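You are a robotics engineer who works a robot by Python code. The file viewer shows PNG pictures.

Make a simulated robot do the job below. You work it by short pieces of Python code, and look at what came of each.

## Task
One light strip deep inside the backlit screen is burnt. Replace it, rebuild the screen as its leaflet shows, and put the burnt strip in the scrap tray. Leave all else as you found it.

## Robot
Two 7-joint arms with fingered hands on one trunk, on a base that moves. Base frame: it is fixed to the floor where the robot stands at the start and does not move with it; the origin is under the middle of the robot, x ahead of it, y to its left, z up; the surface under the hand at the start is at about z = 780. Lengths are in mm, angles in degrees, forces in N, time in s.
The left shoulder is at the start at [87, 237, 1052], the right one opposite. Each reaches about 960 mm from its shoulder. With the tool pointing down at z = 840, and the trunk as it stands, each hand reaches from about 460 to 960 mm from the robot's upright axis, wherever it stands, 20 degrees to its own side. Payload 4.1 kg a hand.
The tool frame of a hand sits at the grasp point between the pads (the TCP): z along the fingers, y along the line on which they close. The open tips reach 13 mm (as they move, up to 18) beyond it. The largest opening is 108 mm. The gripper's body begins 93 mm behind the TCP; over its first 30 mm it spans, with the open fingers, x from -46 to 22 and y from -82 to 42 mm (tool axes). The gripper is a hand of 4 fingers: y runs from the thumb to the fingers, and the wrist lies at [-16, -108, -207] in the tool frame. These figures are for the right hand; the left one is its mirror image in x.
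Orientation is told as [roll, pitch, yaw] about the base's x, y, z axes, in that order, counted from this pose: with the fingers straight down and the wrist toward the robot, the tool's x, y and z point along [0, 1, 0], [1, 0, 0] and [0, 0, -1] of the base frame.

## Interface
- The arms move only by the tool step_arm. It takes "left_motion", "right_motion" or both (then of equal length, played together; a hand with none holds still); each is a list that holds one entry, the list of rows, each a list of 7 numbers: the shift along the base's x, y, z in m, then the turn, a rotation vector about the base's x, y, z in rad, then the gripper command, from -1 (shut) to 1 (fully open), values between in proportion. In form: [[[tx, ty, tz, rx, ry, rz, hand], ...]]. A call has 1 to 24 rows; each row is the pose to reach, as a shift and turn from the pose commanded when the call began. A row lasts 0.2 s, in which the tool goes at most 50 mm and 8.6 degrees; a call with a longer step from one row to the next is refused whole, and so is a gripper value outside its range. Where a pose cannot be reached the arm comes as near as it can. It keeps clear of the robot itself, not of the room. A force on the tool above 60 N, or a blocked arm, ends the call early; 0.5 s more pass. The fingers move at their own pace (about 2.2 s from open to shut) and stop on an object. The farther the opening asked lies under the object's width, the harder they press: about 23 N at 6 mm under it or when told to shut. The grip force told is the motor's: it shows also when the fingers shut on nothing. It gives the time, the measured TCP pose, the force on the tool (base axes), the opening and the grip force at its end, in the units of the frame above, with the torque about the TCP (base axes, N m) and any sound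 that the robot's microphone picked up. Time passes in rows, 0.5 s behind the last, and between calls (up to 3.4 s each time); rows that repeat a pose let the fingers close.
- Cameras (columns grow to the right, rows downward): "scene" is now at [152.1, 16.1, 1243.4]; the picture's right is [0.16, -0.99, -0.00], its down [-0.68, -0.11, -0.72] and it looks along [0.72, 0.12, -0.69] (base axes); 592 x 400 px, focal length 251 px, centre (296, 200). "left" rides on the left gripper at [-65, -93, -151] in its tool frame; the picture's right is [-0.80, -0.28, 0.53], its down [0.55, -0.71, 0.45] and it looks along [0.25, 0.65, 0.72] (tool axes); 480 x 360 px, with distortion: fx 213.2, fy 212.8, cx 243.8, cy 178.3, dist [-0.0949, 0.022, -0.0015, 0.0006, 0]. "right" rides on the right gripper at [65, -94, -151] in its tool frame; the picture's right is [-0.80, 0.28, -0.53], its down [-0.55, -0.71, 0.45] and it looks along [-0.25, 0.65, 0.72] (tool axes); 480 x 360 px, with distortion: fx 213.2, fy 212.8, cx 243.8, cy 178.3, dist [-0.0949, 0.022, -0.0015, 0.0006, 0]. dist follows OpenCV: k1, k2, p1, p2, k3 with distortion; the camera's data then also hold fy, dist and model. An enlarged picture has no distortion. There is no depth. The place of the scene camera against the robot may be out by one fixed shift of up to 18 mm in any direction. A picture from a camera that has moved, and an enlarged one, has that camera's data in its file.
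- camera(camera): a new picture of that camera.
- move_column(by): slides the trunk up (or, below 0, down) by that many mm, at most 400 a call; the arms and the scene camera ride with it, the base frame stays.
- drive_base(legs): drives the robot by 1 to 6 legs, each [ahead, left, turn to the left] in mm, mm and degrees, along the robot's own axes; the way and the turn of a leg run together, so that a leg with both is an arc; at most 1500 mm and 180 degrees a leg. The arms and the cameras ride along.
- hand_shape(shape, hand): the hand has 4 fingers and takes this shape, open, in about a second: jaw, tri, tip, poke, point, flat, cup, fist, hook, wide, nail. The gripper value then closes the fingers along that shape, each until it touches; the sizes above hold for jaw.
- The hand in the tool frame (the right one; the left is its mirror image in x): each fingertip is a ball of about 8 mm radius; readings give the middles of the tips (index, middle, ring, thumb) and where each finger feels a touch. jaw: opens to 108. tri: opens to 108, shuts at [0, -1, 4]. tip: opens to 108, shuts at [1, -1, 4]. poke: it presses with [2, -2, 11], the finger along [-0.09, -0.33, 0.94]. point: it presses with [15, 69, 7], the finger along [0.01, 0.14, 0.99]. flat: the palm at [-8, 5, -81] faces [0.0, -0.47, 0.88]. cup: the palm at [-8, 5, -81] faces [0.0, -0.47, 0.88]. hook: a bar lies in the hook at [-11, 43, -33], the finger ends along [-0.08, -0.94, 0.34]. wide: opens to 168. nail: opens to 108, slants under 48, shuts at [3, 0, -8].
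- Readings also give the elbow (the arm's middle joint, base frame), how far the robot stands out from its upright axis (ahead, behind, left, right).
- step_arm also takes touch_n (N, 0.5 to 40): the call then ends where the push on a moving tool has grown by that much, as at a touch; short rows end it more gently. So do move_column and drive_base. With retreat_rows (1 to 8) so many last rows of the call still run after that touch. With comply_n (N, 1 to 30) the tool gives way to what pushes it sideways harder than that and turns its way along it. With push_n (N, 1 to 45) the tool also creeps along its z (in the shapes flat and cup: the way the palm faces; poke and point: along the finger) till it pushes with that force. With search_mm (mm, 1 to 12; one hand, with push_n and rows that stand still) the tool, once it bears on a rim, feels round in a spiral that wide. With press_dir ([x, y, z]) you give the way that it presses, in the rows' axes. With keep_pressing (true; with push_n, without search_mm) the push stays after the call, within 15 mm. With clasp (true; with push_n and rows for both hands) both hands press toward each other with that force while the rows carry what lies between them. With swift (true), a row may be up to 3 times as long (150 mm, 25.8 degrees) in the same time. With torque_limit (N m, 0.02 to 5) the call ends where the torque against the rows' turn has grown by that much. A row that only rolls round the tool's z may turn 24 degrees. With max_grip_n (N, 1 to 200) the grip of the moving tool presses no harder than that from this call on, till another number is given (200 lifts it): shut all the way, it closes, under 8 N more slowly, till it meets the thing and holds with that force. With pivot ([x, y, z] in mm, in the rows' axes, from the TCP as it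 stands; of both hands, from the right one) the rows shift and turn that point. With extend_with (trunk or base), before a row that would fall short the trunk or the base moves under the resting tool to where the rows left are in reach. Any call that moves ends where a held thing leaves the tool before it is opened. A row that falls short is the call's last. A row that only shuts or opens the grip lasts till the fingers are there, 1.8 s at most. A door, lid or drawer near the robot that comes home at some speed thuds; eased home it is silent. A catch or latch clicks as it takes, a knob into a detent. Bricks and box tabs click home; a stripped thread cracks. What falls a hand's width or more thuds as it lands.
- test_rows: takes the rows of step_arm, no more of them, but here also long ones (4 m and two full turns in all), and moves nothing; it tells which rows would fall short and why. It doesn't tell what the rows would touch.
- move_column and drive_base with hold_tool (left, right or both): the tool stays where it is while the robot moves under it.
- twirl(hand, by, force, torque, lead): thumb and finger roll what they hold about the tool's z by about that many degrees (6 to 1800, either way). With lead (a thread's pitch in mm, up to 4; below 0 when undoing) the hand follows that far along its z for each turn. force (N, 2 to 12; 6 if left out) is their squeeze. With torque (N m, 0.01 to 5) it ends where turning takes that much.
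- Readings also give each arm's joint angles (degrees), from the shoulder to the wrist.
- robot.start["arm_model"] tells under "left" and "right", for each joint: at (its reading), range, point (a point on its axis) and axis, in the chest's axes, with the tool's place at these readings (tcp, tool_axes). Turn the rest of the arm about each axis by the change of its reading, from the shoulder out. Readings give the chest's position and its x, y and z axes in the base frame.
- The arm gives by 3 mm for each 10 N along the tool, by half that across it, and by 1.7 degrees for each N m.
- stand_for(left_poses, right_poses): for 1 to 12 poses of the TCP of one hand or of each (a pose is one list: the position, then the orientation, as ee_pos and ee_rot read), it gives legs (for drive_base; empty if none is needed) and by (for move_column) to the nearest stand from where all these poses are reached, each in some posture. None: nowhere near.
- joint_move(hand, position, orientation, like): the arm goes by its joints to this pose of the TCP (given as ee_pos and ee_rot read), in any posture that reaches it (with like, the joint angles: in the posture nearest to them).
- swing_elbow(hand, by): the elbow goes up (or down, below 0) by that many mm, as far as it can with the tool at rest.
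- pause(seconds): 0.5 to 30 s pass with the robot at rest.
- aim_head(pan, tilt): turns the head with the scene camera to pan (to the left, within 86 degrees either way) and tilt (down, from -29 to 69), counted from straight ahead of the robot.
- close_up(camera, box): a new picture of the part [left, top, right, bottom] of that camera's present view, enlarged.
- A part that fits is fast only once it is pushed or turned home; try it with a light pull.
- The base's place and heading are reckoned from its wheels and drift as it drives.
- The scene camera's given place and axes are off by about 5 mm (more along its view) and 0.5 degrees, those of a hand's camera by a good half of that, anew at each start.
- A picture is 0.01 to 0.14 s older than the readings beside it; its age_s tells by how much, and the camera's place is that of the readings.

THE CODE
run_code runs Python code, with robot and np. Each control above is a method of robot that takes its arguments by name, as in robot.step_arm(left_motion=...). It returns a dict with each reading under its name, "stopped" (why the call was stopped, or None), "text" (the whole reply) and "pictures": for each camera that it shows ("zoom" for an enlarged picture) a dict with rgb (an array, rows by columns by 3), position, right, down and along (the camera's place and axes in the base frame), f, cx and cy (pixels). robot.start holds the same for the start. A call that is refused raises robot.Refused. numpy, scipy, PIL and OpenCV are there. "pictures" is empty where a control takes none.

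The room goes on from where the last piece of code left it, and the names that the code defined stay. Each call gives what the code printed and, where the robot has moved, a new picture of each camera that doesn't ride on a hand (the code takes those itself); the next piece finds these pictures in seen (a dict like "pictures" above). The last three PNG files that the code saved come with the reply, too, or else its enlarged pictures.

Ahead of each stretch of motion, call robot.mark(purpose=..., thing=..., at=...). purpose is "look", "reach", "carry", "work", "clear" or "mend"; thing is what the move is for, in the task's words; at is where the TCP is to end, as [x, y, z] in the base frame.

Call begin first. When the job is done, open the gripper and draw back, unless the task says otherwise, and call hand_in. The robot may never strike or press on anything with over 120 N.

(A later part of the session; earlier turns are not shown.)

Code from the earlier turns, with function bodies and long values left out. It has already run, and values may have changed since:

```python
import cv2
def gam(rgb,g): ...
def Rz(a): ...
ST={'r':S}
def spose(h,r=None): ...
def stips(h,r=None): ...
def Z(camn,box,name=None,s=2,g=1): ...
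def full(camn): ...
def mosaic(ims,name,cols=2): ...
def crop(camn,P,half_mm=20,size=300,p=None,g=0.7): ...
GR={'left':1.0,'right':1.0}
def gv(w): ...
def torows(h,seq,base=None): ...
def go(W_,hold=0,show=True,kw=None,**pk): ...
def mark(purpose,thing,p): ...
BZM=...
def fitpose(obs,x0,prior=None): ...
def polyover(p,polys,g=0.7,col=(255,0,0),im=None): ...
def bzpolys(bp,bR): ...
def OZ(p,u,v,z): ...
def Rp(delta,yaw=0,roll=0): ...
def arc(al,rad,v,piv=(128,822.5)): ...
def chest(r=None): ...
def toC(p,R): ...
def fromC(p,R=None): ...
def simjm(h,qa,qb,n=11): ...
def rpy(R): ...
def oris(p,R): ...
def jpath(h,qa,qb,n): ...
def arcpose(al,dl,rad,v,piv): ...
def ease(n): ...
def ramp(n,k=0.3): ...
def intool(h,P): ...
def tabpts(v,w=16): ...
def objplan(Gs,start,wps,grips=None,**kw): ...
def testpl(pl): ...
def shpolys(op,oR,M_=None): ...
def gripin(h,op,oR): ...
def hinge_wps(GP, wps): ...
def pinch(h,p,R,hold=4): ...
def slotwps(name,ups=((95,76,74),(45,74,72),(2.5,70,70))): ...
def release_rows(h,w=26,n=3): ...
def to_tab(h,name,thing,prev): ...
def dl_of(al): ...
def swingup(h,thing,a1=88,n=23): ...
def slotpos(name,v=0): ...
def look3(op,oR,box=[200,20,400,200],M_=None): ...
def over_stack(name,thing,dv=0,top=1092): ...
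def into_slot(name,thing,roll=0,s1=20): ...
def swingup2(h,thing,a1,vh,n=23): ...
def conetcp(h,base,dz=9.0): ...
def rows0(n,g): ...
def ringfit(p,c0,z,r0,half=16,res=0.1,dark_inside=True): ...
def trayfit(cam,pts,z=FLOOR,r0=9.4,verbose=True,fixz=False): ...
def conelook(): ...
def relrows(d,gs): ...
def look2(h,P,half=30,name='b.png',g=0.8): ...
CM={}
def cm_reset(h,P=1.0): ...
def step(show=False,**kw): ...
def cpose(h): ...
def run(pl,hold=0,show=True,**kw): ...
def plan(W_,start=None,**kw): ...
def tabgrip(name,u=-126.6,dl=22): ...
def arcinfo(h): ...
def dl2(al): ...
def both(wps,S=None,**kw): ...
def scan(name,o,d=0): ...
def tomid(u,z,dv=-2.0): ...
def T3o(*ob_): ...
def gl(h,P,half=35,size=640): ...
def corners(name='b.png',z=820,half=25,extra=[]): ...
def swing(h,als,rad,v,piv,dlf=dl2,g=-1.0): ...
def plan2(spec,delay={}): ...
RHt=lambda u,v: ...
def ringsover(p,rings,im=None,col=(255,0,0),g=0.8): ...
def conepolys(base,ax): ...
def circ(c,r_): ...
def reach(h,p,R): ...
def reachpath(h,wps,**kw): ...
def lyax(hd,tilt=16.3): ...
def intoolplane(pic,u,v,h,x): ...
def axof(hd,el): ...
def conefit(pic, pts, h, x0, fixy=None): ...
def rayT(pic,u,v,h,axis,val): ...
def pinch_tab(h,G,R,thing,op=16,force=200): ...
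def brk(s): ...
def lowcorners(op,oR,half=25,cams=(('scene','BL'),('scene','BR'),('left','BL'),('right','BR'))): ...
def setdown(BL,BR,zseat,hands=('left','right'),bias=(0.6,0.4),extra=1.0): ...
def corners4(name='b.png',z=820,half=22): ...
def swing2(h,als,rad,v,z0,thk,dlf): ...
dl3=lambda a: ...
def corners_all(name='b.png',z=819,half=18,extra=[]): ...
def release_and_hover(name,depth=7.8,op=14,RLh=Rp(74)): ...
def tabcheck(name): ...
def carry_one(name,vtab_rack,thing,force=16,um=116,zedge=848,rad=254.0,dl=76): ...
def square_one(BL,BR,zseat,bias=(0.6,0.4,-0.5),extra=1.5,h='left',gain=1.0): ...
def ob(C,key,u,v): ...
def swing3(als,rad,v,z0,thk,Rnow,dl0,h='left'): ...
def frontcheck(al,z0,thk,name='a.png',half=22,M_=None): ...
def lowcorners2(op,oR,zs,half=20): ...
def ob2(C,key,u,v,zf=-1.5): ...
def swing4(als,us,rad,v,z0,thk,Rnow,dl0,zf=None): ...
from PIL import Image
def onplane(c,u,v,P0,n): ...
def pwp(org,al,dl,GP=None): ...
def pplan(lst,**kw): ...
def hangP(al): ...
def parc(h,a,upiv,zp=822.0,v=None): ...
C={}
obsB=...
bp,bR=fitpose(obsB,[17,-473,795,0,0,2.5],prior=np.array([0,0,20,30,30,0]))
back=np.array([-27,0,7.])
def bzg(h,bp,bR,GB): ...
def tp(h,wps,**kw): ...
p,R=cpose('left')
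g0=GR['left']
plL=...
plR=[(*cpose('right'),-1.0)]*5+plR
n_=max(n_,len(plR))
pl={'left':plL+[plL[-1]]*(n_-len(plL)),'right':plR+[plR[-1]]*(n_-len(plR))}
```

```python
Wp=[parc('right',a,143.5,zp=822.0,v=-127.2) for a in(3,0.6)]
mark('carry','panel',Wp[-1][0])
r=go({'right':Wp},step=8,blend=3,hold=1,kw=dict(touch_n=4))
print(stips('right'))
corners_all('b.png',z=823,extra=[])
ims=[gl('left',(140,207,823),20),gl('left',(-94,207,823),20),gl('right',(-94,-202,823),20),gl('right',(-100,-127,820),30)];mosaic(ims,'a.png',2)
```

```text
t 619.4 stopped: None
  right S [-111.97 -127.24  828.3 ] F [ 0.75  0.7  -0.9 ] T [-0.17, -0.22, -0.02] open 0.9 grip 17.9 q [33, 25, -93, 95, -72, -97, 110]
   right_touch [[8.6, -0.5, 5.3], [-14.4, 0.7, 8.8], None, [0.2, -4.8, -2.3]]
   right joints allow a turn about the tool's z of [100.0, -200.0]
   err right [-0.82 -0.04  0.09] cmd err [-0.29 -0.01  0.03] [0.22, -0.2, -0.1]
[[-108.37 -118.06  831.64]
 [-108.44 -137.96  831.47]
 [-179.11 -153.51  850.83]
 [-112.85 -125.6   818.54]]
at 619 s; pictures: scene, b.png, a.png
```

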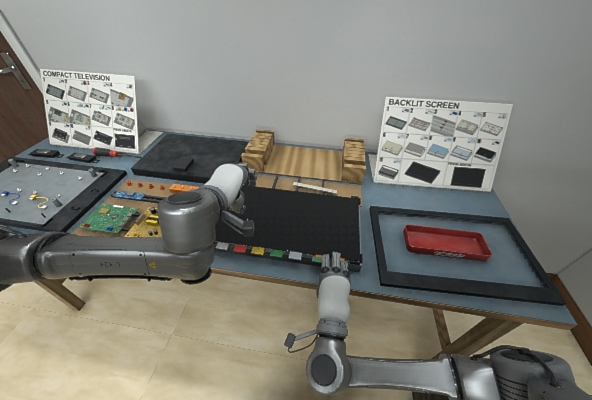

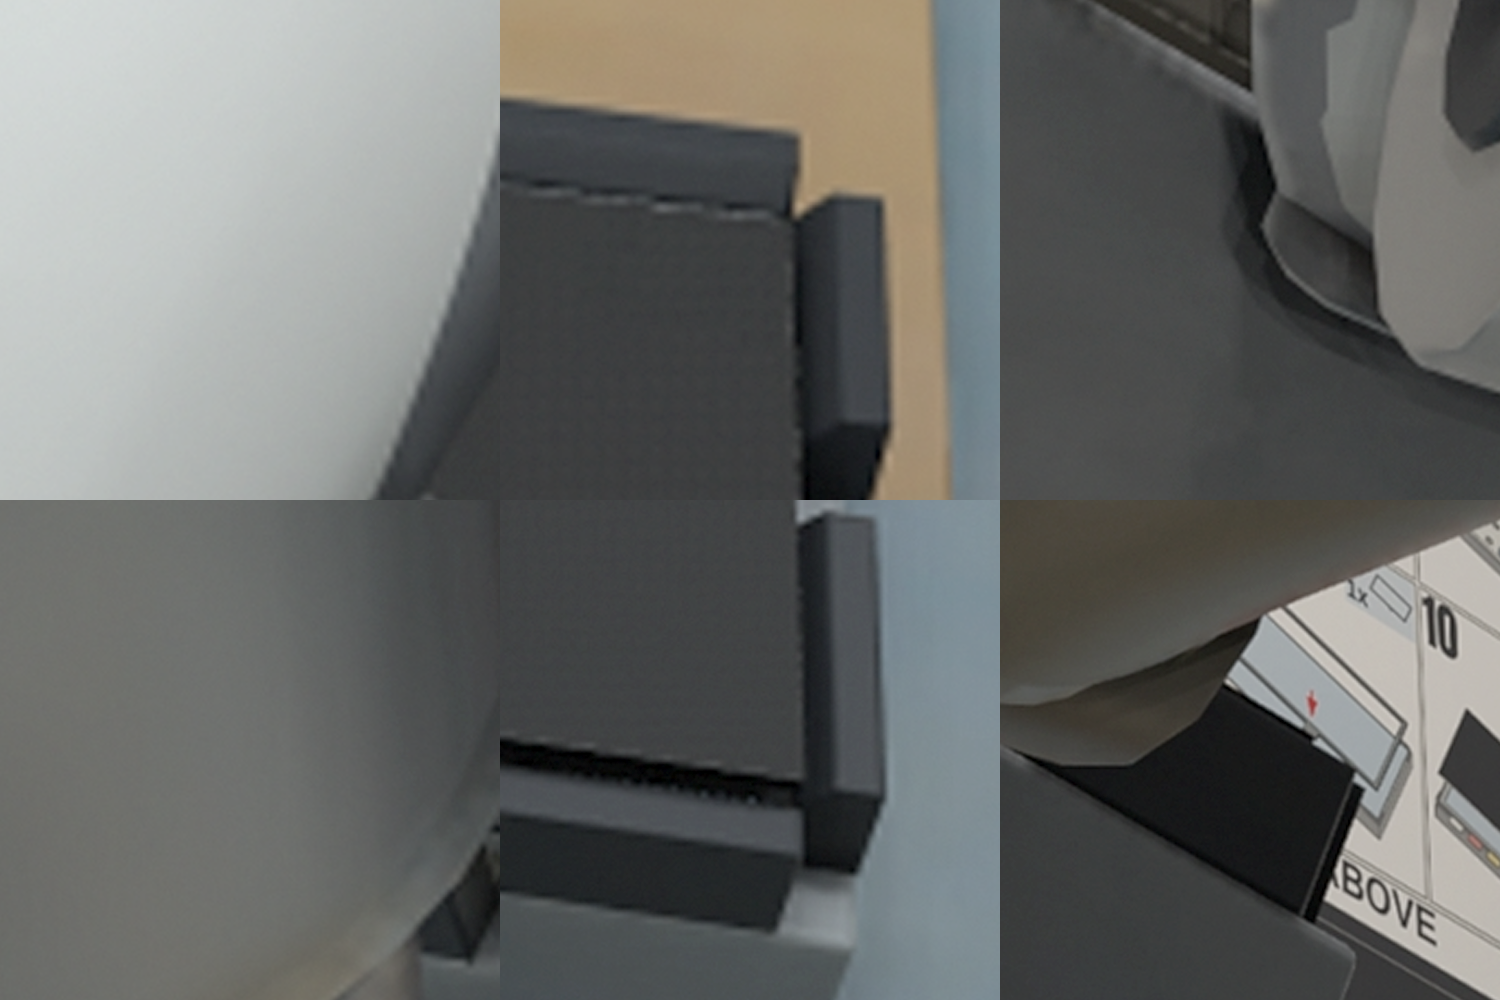

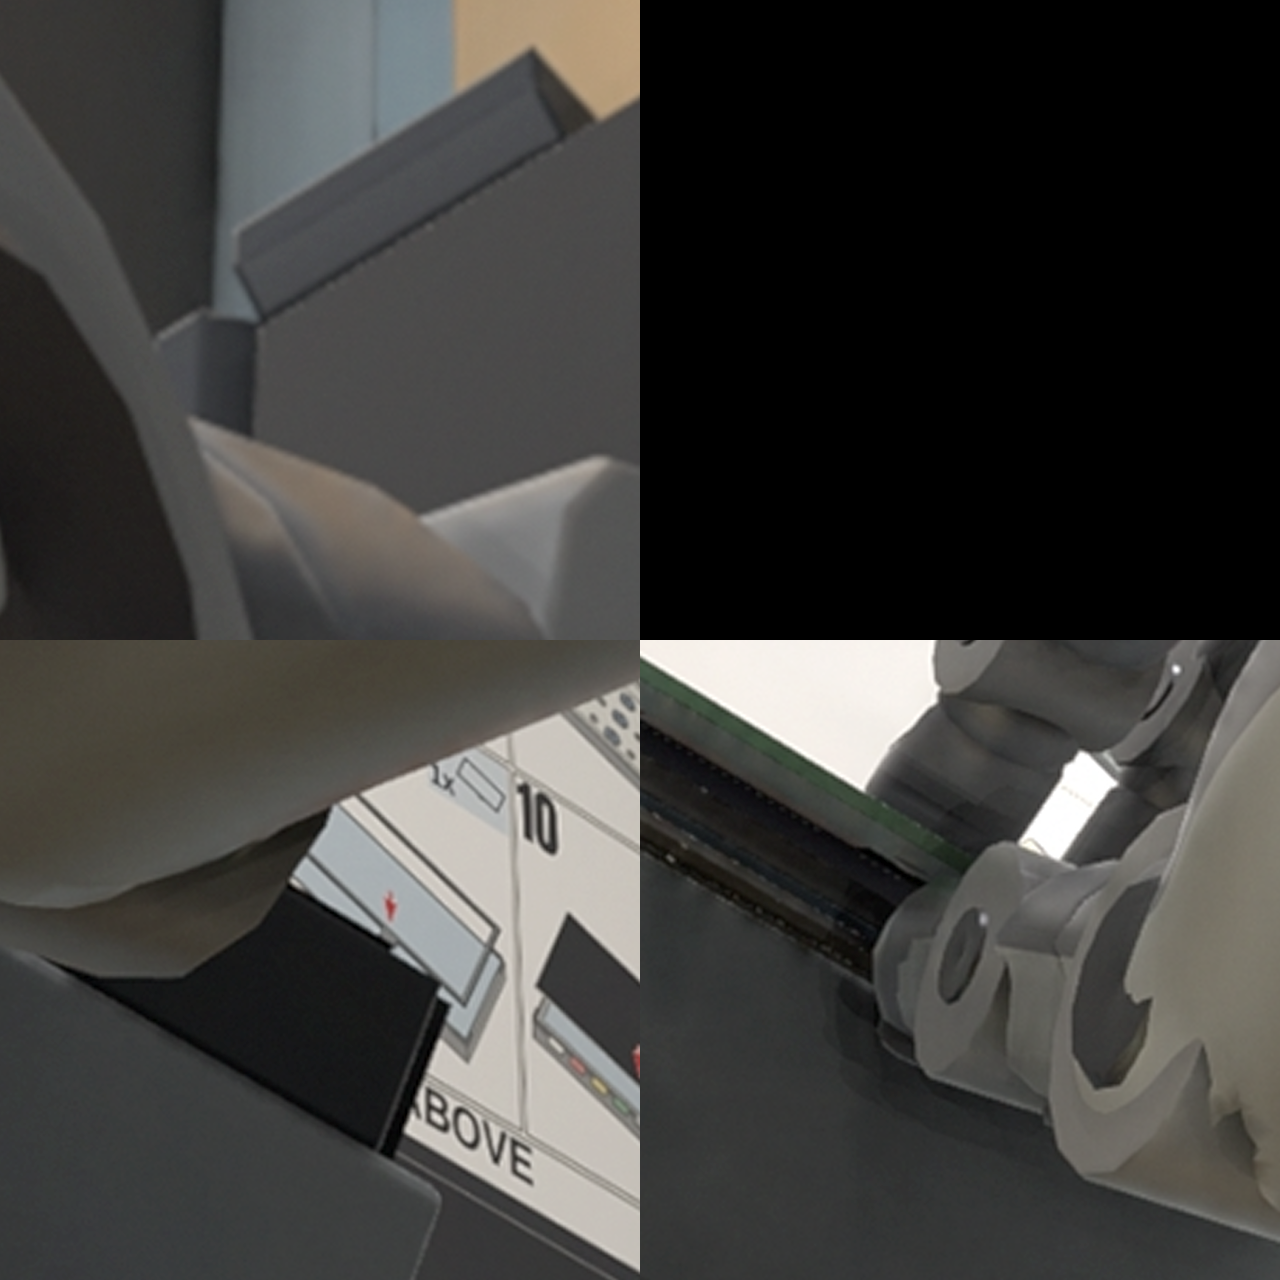

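```python
bp,bR=np.array([17.0,-474.6,795.1]),Rz(2.76)
GB={'left':(np.array([-121,124,0.]),Rp(86.5)),'right':(np.array([129,-150,0.]),Rp(91))}
OPB={'left':58,'right':44}
hov={h:bzg(h,bp+[0,0,25],bR,GB) for h in GB};print(hov)
p,R=cpose('right');g0=GR['right'];GR['right']=gv(14)
plR=[(p,R,gv(14))]*2+plan({'right':[(p+[-23,0,0],R,gv(14)),(p+[-32,-15,45],Rp(32),gv(20)),(np.array([0,-400,925.]),Rp(68),gv(40)),(hov['right'][0]+[-5,8,48],hov['right'][1],gv(44)),(*hov['right'],gv(44))]},step=38,blend=[14,30,60,30],ramp=3)['right']
plL=plan({'left':[(np.array([-85,-160,930.]),Rp(76),gv(58)),(hov['left'][0]+[0,12,48],hov['left'][1],gv(58)),(*hov['left'],gv(58))]},step=38,blend=[60,30],ramp=3)['left']
print(len(plR),len(plL))
n_=len(plR);plL=[(*cpose('left'),GR['left'])]*(n_-len(plL))+plL
pl={'left':plL,'right':plR}
print([int(np.linalg.norm(a[0]-b[0])) for a,b in zip(plL,plR)])
ok=testpl(pl)
GR['right']=g0
```

```text
{'left': (array([-109.83, -356.57,  820.1 ]), array([[-0.05,  1.  ,  0.06],
       [ 1.  ,  0.05,  0.  ],
       [ 0.  ,  0.06, -1.  ]])), 'right': (array([ 153.07, -618.21,  820.1 ]), array([[-0.05,  1.  , -0.02],
       [ 1.  ,  0.05, -0.  ],
       [ 0.  , -0.02, -1.  ]]))}
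23 16
[267, 267, 269, 272, 271, 284, 308, 326, 333, 330, 324, 320, 318, 319, 321, 325, 332, 341, 352, 364, 370, 370, 370]
23 rows: every row is in reach
at 619 s; pictures: scene
```

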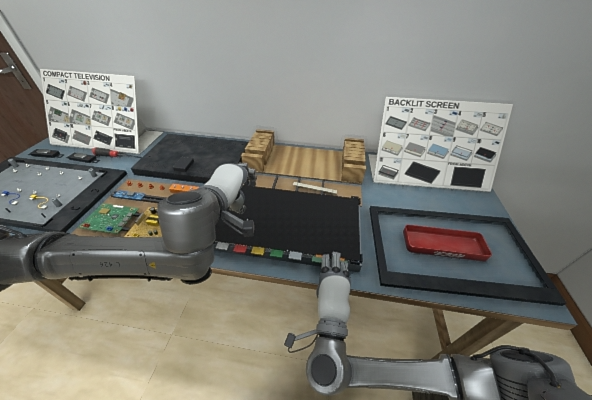

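```python
p,R=cpose('right');GR['right']=gv(14)
plR=[(p,R,gv(14))]*2+plan({'right':[(p+[-23,0,0],R,gv(14)),(p+[-30,-22,48],Rp(32),gv(20))]},step=24,blend=14,ramp=2)['right']
mark('clear','panel',plR[-1][0])
r=run({'right':plR},hold=0,max_grip_n=200)
ims=[]
for cam,P in (('scene',(140,-202)),('scene',(-94,-202)),('left',(140,207)),('right',(-94,-202)),('scene',(-100,-130)),('right',(140,-202))):
    o=crop(cam,np.array([*P,823.]),16 if P[1]!=-130 else 60,520)
    ims.append(polyover(o,shpolys(np.array([143.4+0.6,2.5+0.4,823.6]),np.eye(3)),g=0.6) if o is not None else np.zeros((520,520,3),np.uint8))
mosaic(ims,'a.png',3)
```

```text
t 622.6 stopped: None
  right S [-140.49 -149.57  875.4 ] F [-1.43  0.78  0.8 ] T [0.01, -0.04, -0.01] open 20.1 grip 0.1 q [31, 30, -90, 114, -65, -97, 97]
   right joints allow a turn about the tool's z of [100.0, -190.0]
   err right [ 0.94 -0.36 -0.84] cmd err [ 0.28 -0.11 -0.25] [-0.05, -0.3, 0.06]
at 623 s; pictures: scene, a.png
```

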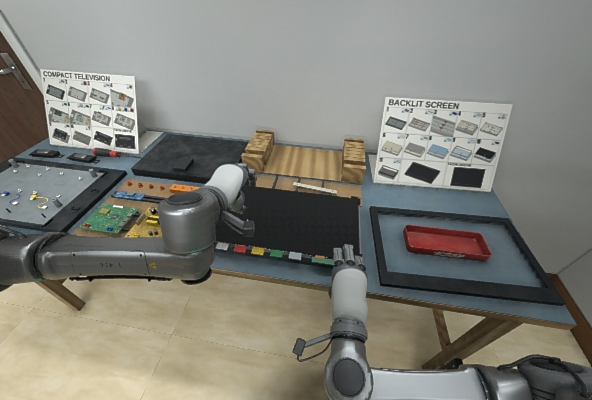

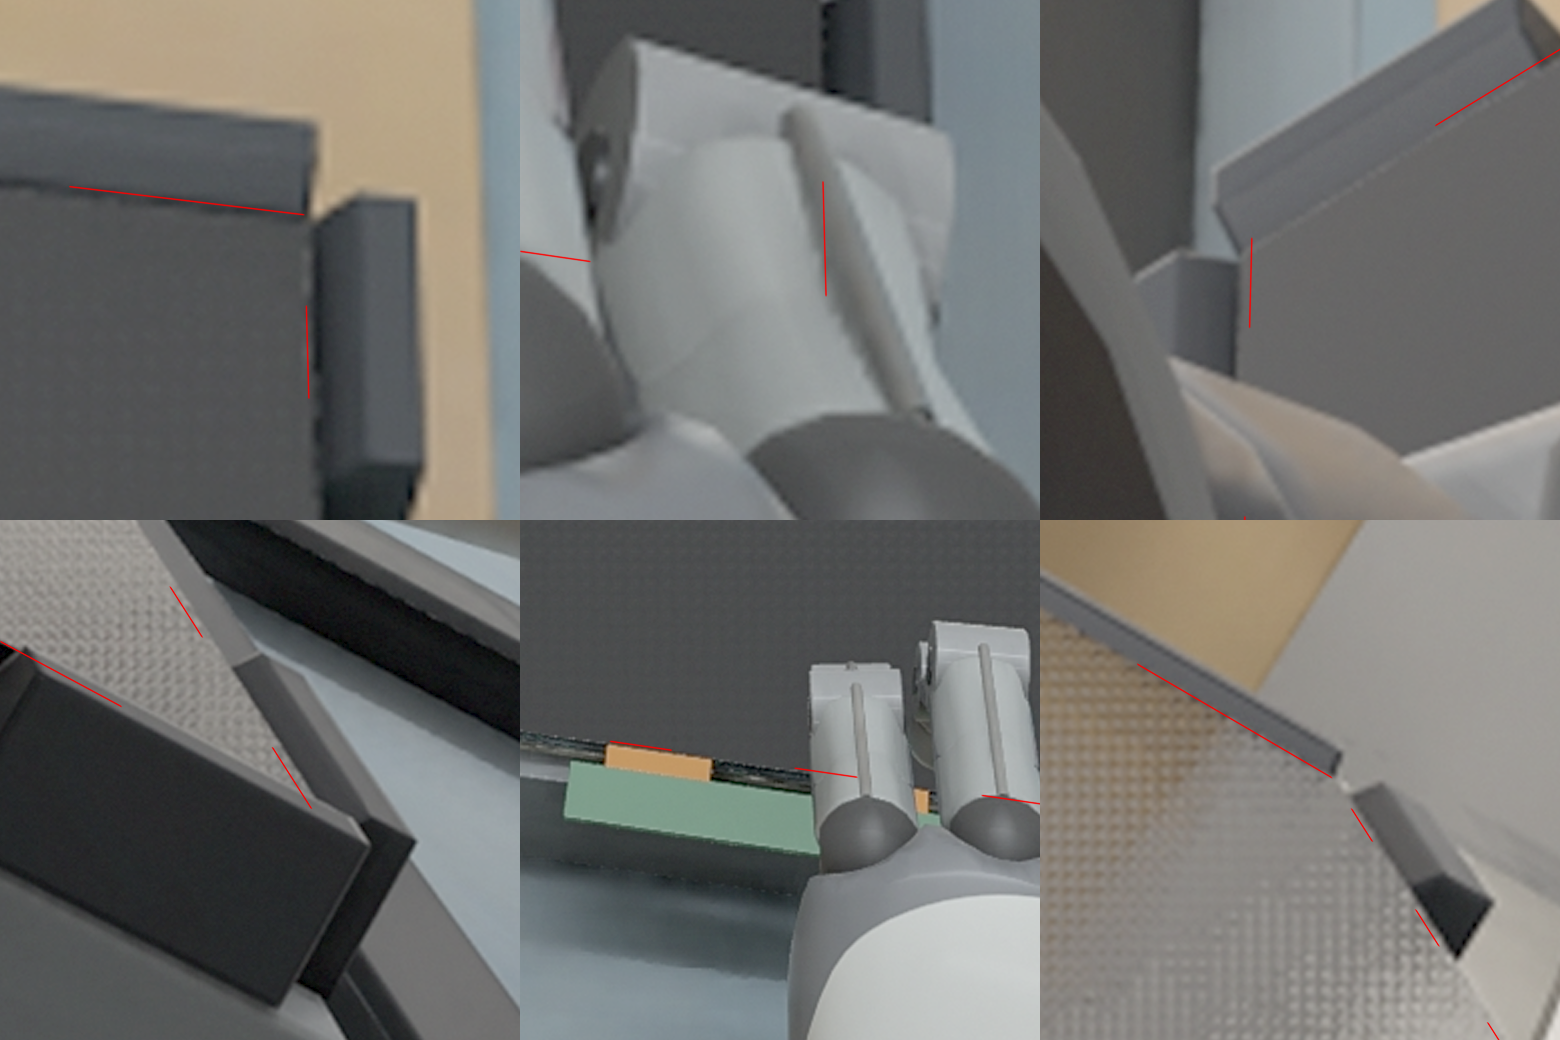

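```python
plR=plan({'right':[(np.array([-10,-400,925.]),Rp(68),gv(40)),(hov['right'][0]+[-5,8,48],hov['right'][1],gv(44)),(*hov['right'],gv(44))]},step=38,blend=[60,30],ramp=3)['right']
plL=plan({'left':[(np.array([-85,-160,930.]),Rp(76),gv(58)),(hov['left'][0]+[0,12,48],hov['left'][1],gv(58)),(*hov['left'],gv(58))]},step=38,blend=[60,30],ramp=3)['left']
n_=len(plR);plL=[(*cpose('left'),GR['left'])]*(n_-len(plL))+plL
pl={'left':plL,'right':plR}
print([int(np.linalg.norm(a[0]-b[0])) for a,b in zip(plL,plR)])
if testpl(pl):
    mark('reach','bezel of the screen',hov['right'][0])
    r=run(pl,hold=1)
    for h in GB: print(h,(stips(h)[[0,1,3]]-bp)@bR)
    ims=[];C={}
    for i,(cam,P) in enumerate((('left',(-103,124,0)),('left',(-139,124,0)),('left',(118,198,0)),('right',(118,-150,0)),('right',(139,-150,0)),('right',(129,-208,0)))):
        o=crop(cam,bp+bR@np.array(P,float),30,520)
        if o is None: ims.append(np.zeros((520,520,3),np.uint8));continue
        o['off']=((i%3)*520,(i//3)*520);C[i]=o;ims.append(polyover(o,bzpolys(bp,bR),0.6))
    mosaic(ims,'a.png',3)
```

```text
[279, 291, 312, 331, 339, 336, 330, 326, 324, 323, 324, 328, 334, 343, 353, 365, 370, 370, 370]
19 rows: every row is in reach
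t 627.7 stopped: None
  left S [-107.99 -355.88  820.4 ] F [-0.09 -0.29  0.1 ] T [0.0, 0.0, -0.01] open 56.7 grip 0.0 q [68, -5, -87, 87, 26, -97, 109]
  right S [ 153.78 -618.19  820.6 ] F [0.09 0.6  0.6 ] T [-0.02, 0.02, 0.01] open 43.9 grip 0.0 q [66, 62, -90, 66, 84, -28, 23]
   left joints allow a turn about the tool's z of [90.0, -30.0]
   right joints allow a turn about the tool's z of [0.0, 0.0]
   err left [1.84 0.69 0.3 ] cmd err [1.55 0.58 0.25] [0.1, 0.0, -0.01]
   err right [0.71 0.02 0.5 ] cmd err [0.64 0.02 0.45] [-0.01, 0.3, -0.22]
left [[ -83.17  114.1    23.77]
 [ -82.97  133.6    23.92]
 [-154.97  128.32   20.01]]
right [[ 159.54 -139.83   20.52]
 [ 159.17 -159.72   20.63]
 [  99.55 -151.     23.58]]
at 628 s; pictures: scene, a.png
```

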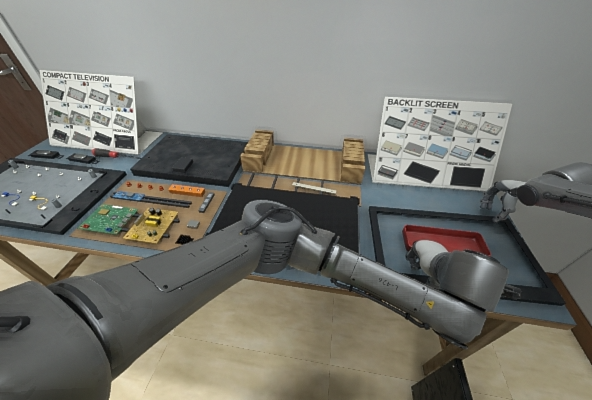

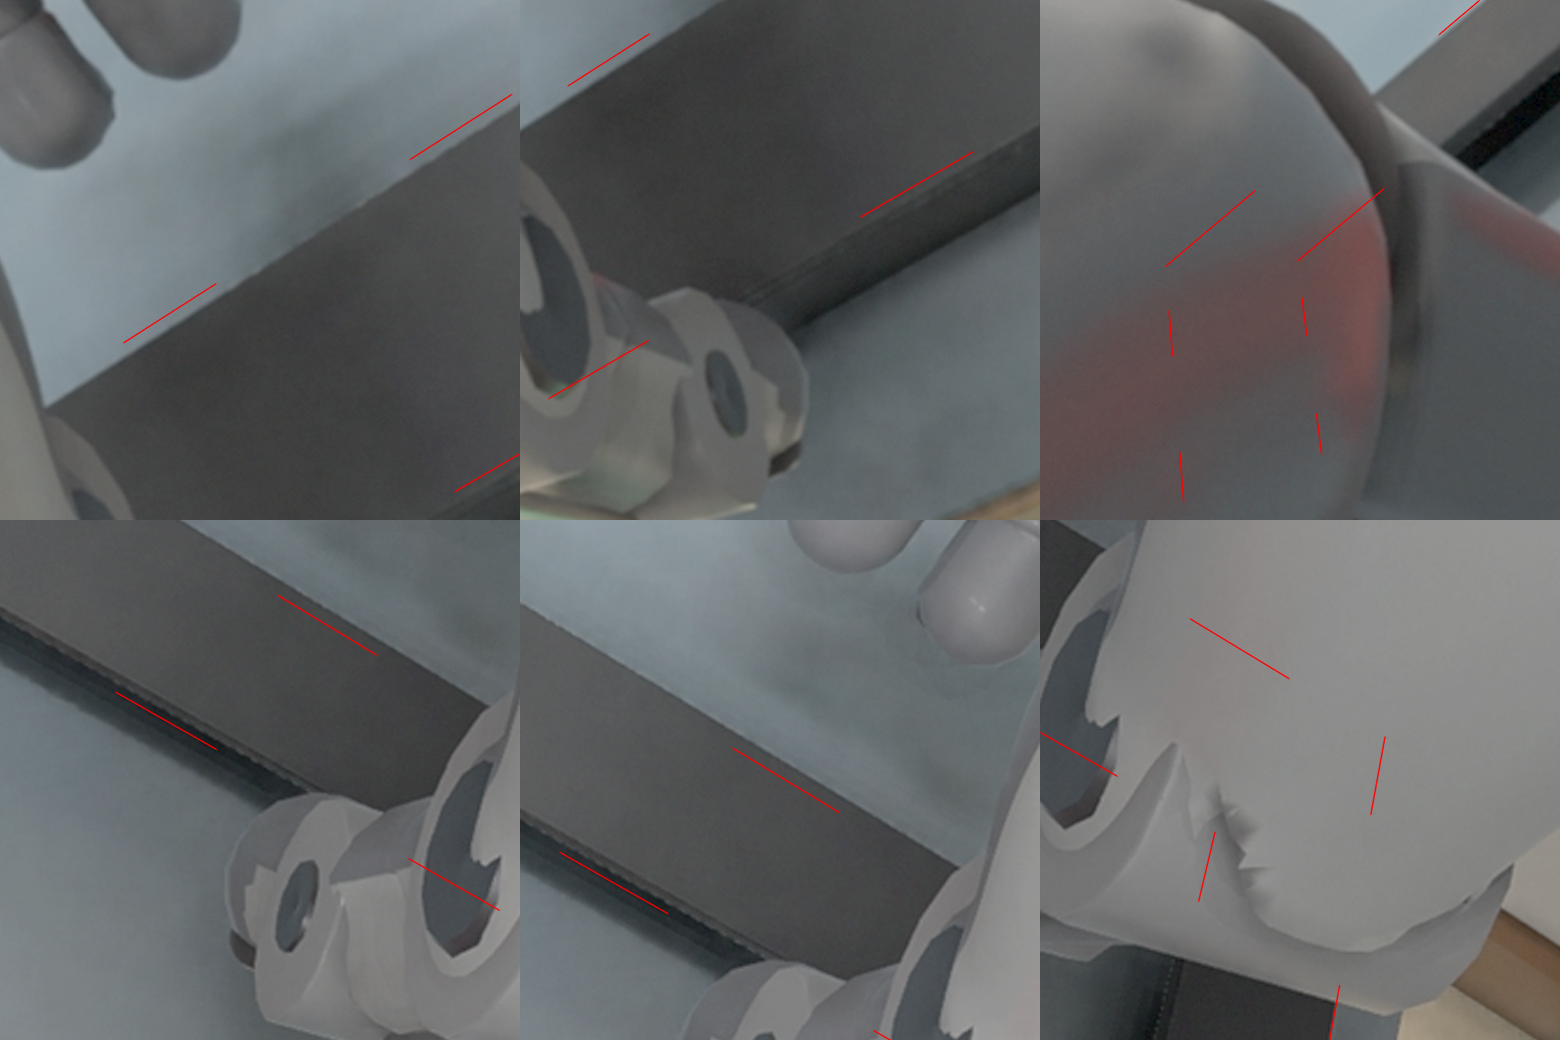

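```python
def tips_tool(h): return np.array(ST['r'][h+'_fingertips'],float)
TG={}
for h,dl,uc,vc in(('left',88.3,-122.0,124),('right',89.7,130.3,-150)):
    R=bR@Rp(dl);t=tips_tool(h)@(bR.T@R).T
    f=t[:2].mean(0);th=t[3];mid=(f+th)/2;zin=f[2] if h=='left' else th[2]
    TG[h]=(bp+bR@np.array([uc-mid[0],vc,-2.3-zin]),R,GR[h]);print(h,TG[h][0],f,th)
pl=plan({h:[TG[h]] for h in TG},step=9,ramp=1.5)
if testpl(pl):
    mark('reach','bezel of the screen',TG['right'][0])
    r=run(pl,hold=1,touch_n=5)
    for h in GB: print(h,(stips(h)[[0,1,3]]-bp)@bR)
    ims=[gl('left',bp+bR@np.array([-121,124,0.]),45),gl('right',bp+bR@np.array([129,-150,0.]),45),gl('scene',bp+bR@np.array([-121,124,0.]),45),gl('scene',bp+bR@np.array([129,-150,0.]),45)];mosaic(ims,'a.png',2)
```

```text
left [-110.83 -356.62  795.38] [35.99 -0.75 -2.58] [-35.99   3.7   -4.17]
right [ 154.53 -618.14  795.56] [29.77  0.35 -4.09] [-30.09  -1.1   -2.76]
5 rows: every row is in reach
t 629.4 stopped: None
  left S [-113.23 -356.5   793.3 ] F [-0.38 -0.19  0.9 ] T [-0.04, 0.02, 0.01] open 56.8 grip 0.0 q [73, -4, -94, 86, 34, -91, 116]
  right S [ 156.04 -619.34  796.3 ] F [0.41 0.29 0.3 ] T [0.02, 0.0, 0.0] open 43.9 grip 0.0 q [64, 61, -90, 64, 83, -24, 23]
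   left_touch [None, None, None, [0.3, -40.5, 12.7]]
   left joints allow a turn about the tool's z of [150.0, -40.0]
   right joints allow a turn about the tool's z of [0.0, 0.0]
   err left [-2.4   0.12 -2.08] cmd err [-1.12  0.06 -0.97] [0.08, 0.4, 0.08]
   err right [ 1.51 -1.2   0.74] cmd err [ 0.73 -0.58  0.36] [0.1, 0.01, 0.28]
left [[ -88.51  113.79   -4.71]
 [ -88.34  133.29   -4.57]
 [-160.42  127.89   -5.71]]
right [[ 161.78 -140.81   -2.93]
 [ 161.57 -160.71   -2.86]
 [ 101.82 -152.51   -1.56]]
at 629 s; pictures: scene, a.png
```

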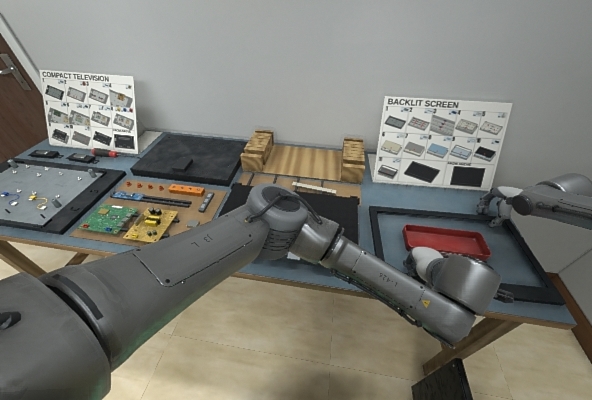

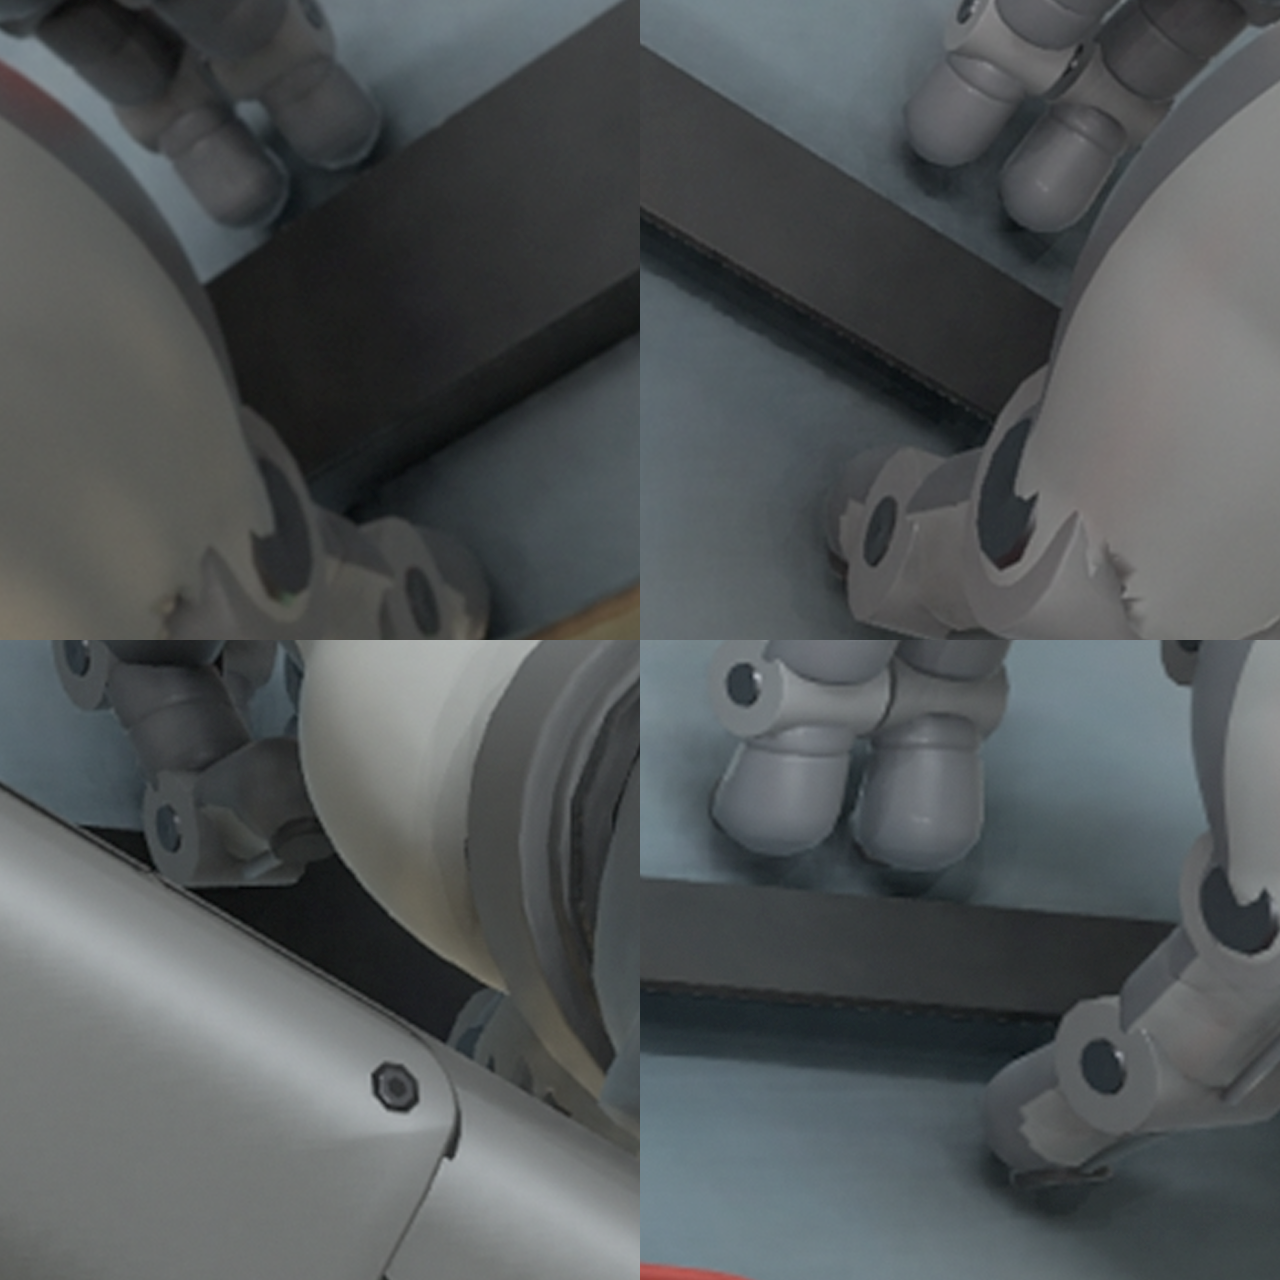

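```python
pl={}
for h,d in(('left',[1.5,0,1.2]),('right',[-1.0,0.3,-0.4])):
    p,R=cpose(h);pl[h]=[(p+d,R,GR[h])]*2+[(p+d,R,-1.0)]
mark('reach','bezel of the screen',pl['right'][-1][0])
r=run(pl,hold=1,max_grip_n=14)
for h in GB: print(h,(stips(h)[[0,1,3]]-bp)@bR)
ims=[gl('left',bp+bR@np.array([-121,124,0.]),45),gl('right',bp+bR@np.array([129,-150,0.]),45),gl('scene',bp+bR@np.array([-121,124,0.]),45),gl('scene',bp+bR@np.array([129,-150,0.]),45)];mosaic(ims,'a.png',2)
```

```text
t 632.1 stopped: None
  left S [-111.54 -357.78  795.1 ] F [-0.07  0.76 -0.1 ] T [0.01, 0.08, -0.02] open 32.9 grip 14.1 q [75, -4, -95, 86, 35, -90, 117]
  right S [ 154.06 -617.97  795.9 ] F [ 0.32  0.   -0.7 ] T [0.03, -0.03, 0.0] open 18.0 grip 13.8 q [64, 61, -90, 64, 83, -24, 24]
   left_mean force [-0.02, 0.03, 0.0]
   left_touch [[-10.3, 17.9, 1.8], [9.5, 18.2, 1.8], None, [2.5, -19.9, 3.1]]
   right_mean force [0.23, -0.12, 0.0]
   right_touch [[10.4, 7.7, 4.3], [-10.3, 7.6, 3.4], None, [-1.7, -12.2, 1.0]]
   left joints allow a turn about the tool's z of [150.0, -40.0]
   right joints allow a turn about the tool's z of [0.0, 0.0]
   err left [-1.09 -1.22 -0.51] cmd err [-0.36 -0.4  -0.17] [0.09, 0.1, 0.0]
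   err right [-0.2   0.45  0.38] cmd err [-0.07  0.15  0.13] [0.0, 0.0, 0.0]
left [[ -99.37  112.92   -3.65]
 [-100.    131.52   -3.59]
 [-148.4   124.95   -3.73]]
right [[ 143.27 -140.53   -3.31]
 [ 144.67 -160.02   -2.84]
 [ 111.22 -151.39   -2.1 ]]
at 632 s; pictures: scene, a.png
```

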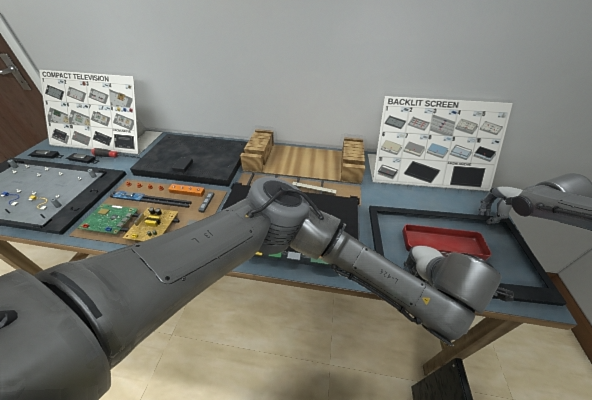

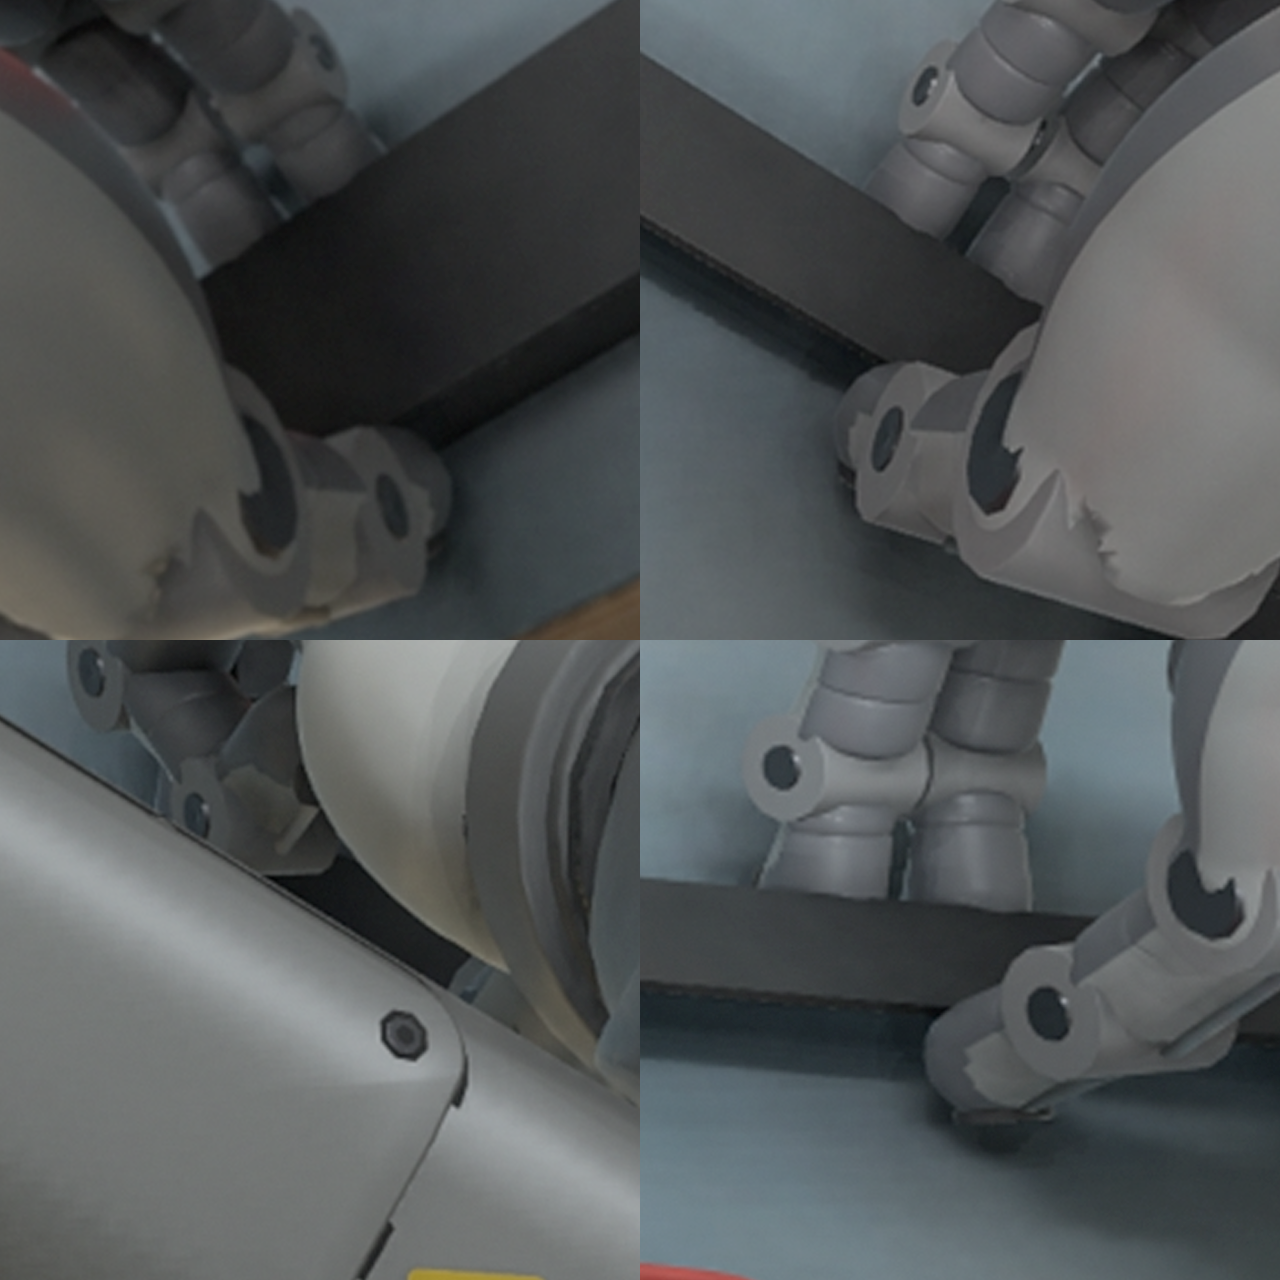

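```python
GBZ={h:(bR.T@(cpose(h)[0]-bp),bR.T@cpose(h)[1]) for h in GB}
def bzplan(seq,**kw): return plan({h:[(*bzg(h,p_,R_,GBZ),-1.0) for p_,R_ in seq] for h in GBZ},**kw)
seq=[(bp+[0,0,66],bR),(np.array([15,2.5,866]),np.eye(3)),(np.array([15,2.5,848]),np.eye(3))]
pl=bzplan(seq,step=22,blend=[28,14],ramp=3.5)
if testpl(pl):
    mark('carry','bezel of the screen',pl['right'][-1][0])
    r=run(pl,hold=2)
    bp2,bR2=np.array([15,2.5,848.]),np.eye(3)
    Dd={k:bp2+bR2@v for k,v in BZM.items()}
    a=Z('scene',[180,160,390,290],'a.png',3,0.6)
    pr=full('right');Image.fromarray(cv2.resize(gam(pr['rgb'],0.6),None,fx=2,fy=2,interpolation=cv2.INTER_CUBIC)).save('c.png')
    pr=full('left');Image.fromarray(cv2.resize(gam(pr['rgb'],0.6),None,fx=2,fy=2,interpolation=cv2.INTER_CUBIC)).save('b.png')
```

```text
29 rows: every row is in reach
t 639.3 stopped: None
  left S [-109.83  128.53  847.7 ] F [-2.32  0.64 -1.2 ] T [0.03, 0.22, 0.04] open 30.2 grip 14.2 q [68, 72, -107, 136, 13, -65, 108]
  right S [ 144.63 -146.04  849.7 ] F [ 2.21 -2.92  0.2 ] T [-0.02, -0.08, -0.09] open 15.8 grip 14.1 q [75, 31, -88, 82, 42, -61, 84]
   left_mean force [-2.45, -0.24, -0.72]
   left_touch [[-9.8, 18.4, -0.9], [9.9, 19.2, -2.6], None, [1.5, -17.8, 2.3]]
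   right_mean force [3.67, -1.44, -0.03]
   right_touch [[9.8, 9.4, 4.5], [-9.3, 8.0, 4.8], None, [-0.5, -13.0, 3.0]]
   left joints allow a turn about the tool's z of [360.0, -80.0]
   right joints allow a turn about the tool's z of [80.0, -50.0]
   err left [-2.83  2.37 -0.64] cmd err [-0.92  0.89 -0.12] [-0.0, 0.1, 0.16]
   err right [-0.48  1.57  1.15] cmd err [-0.2   0.36  0.07] [-0.4, -0.3, -0.04]
at 639 s; pictures: scene, a.png, c.png, b.png
```

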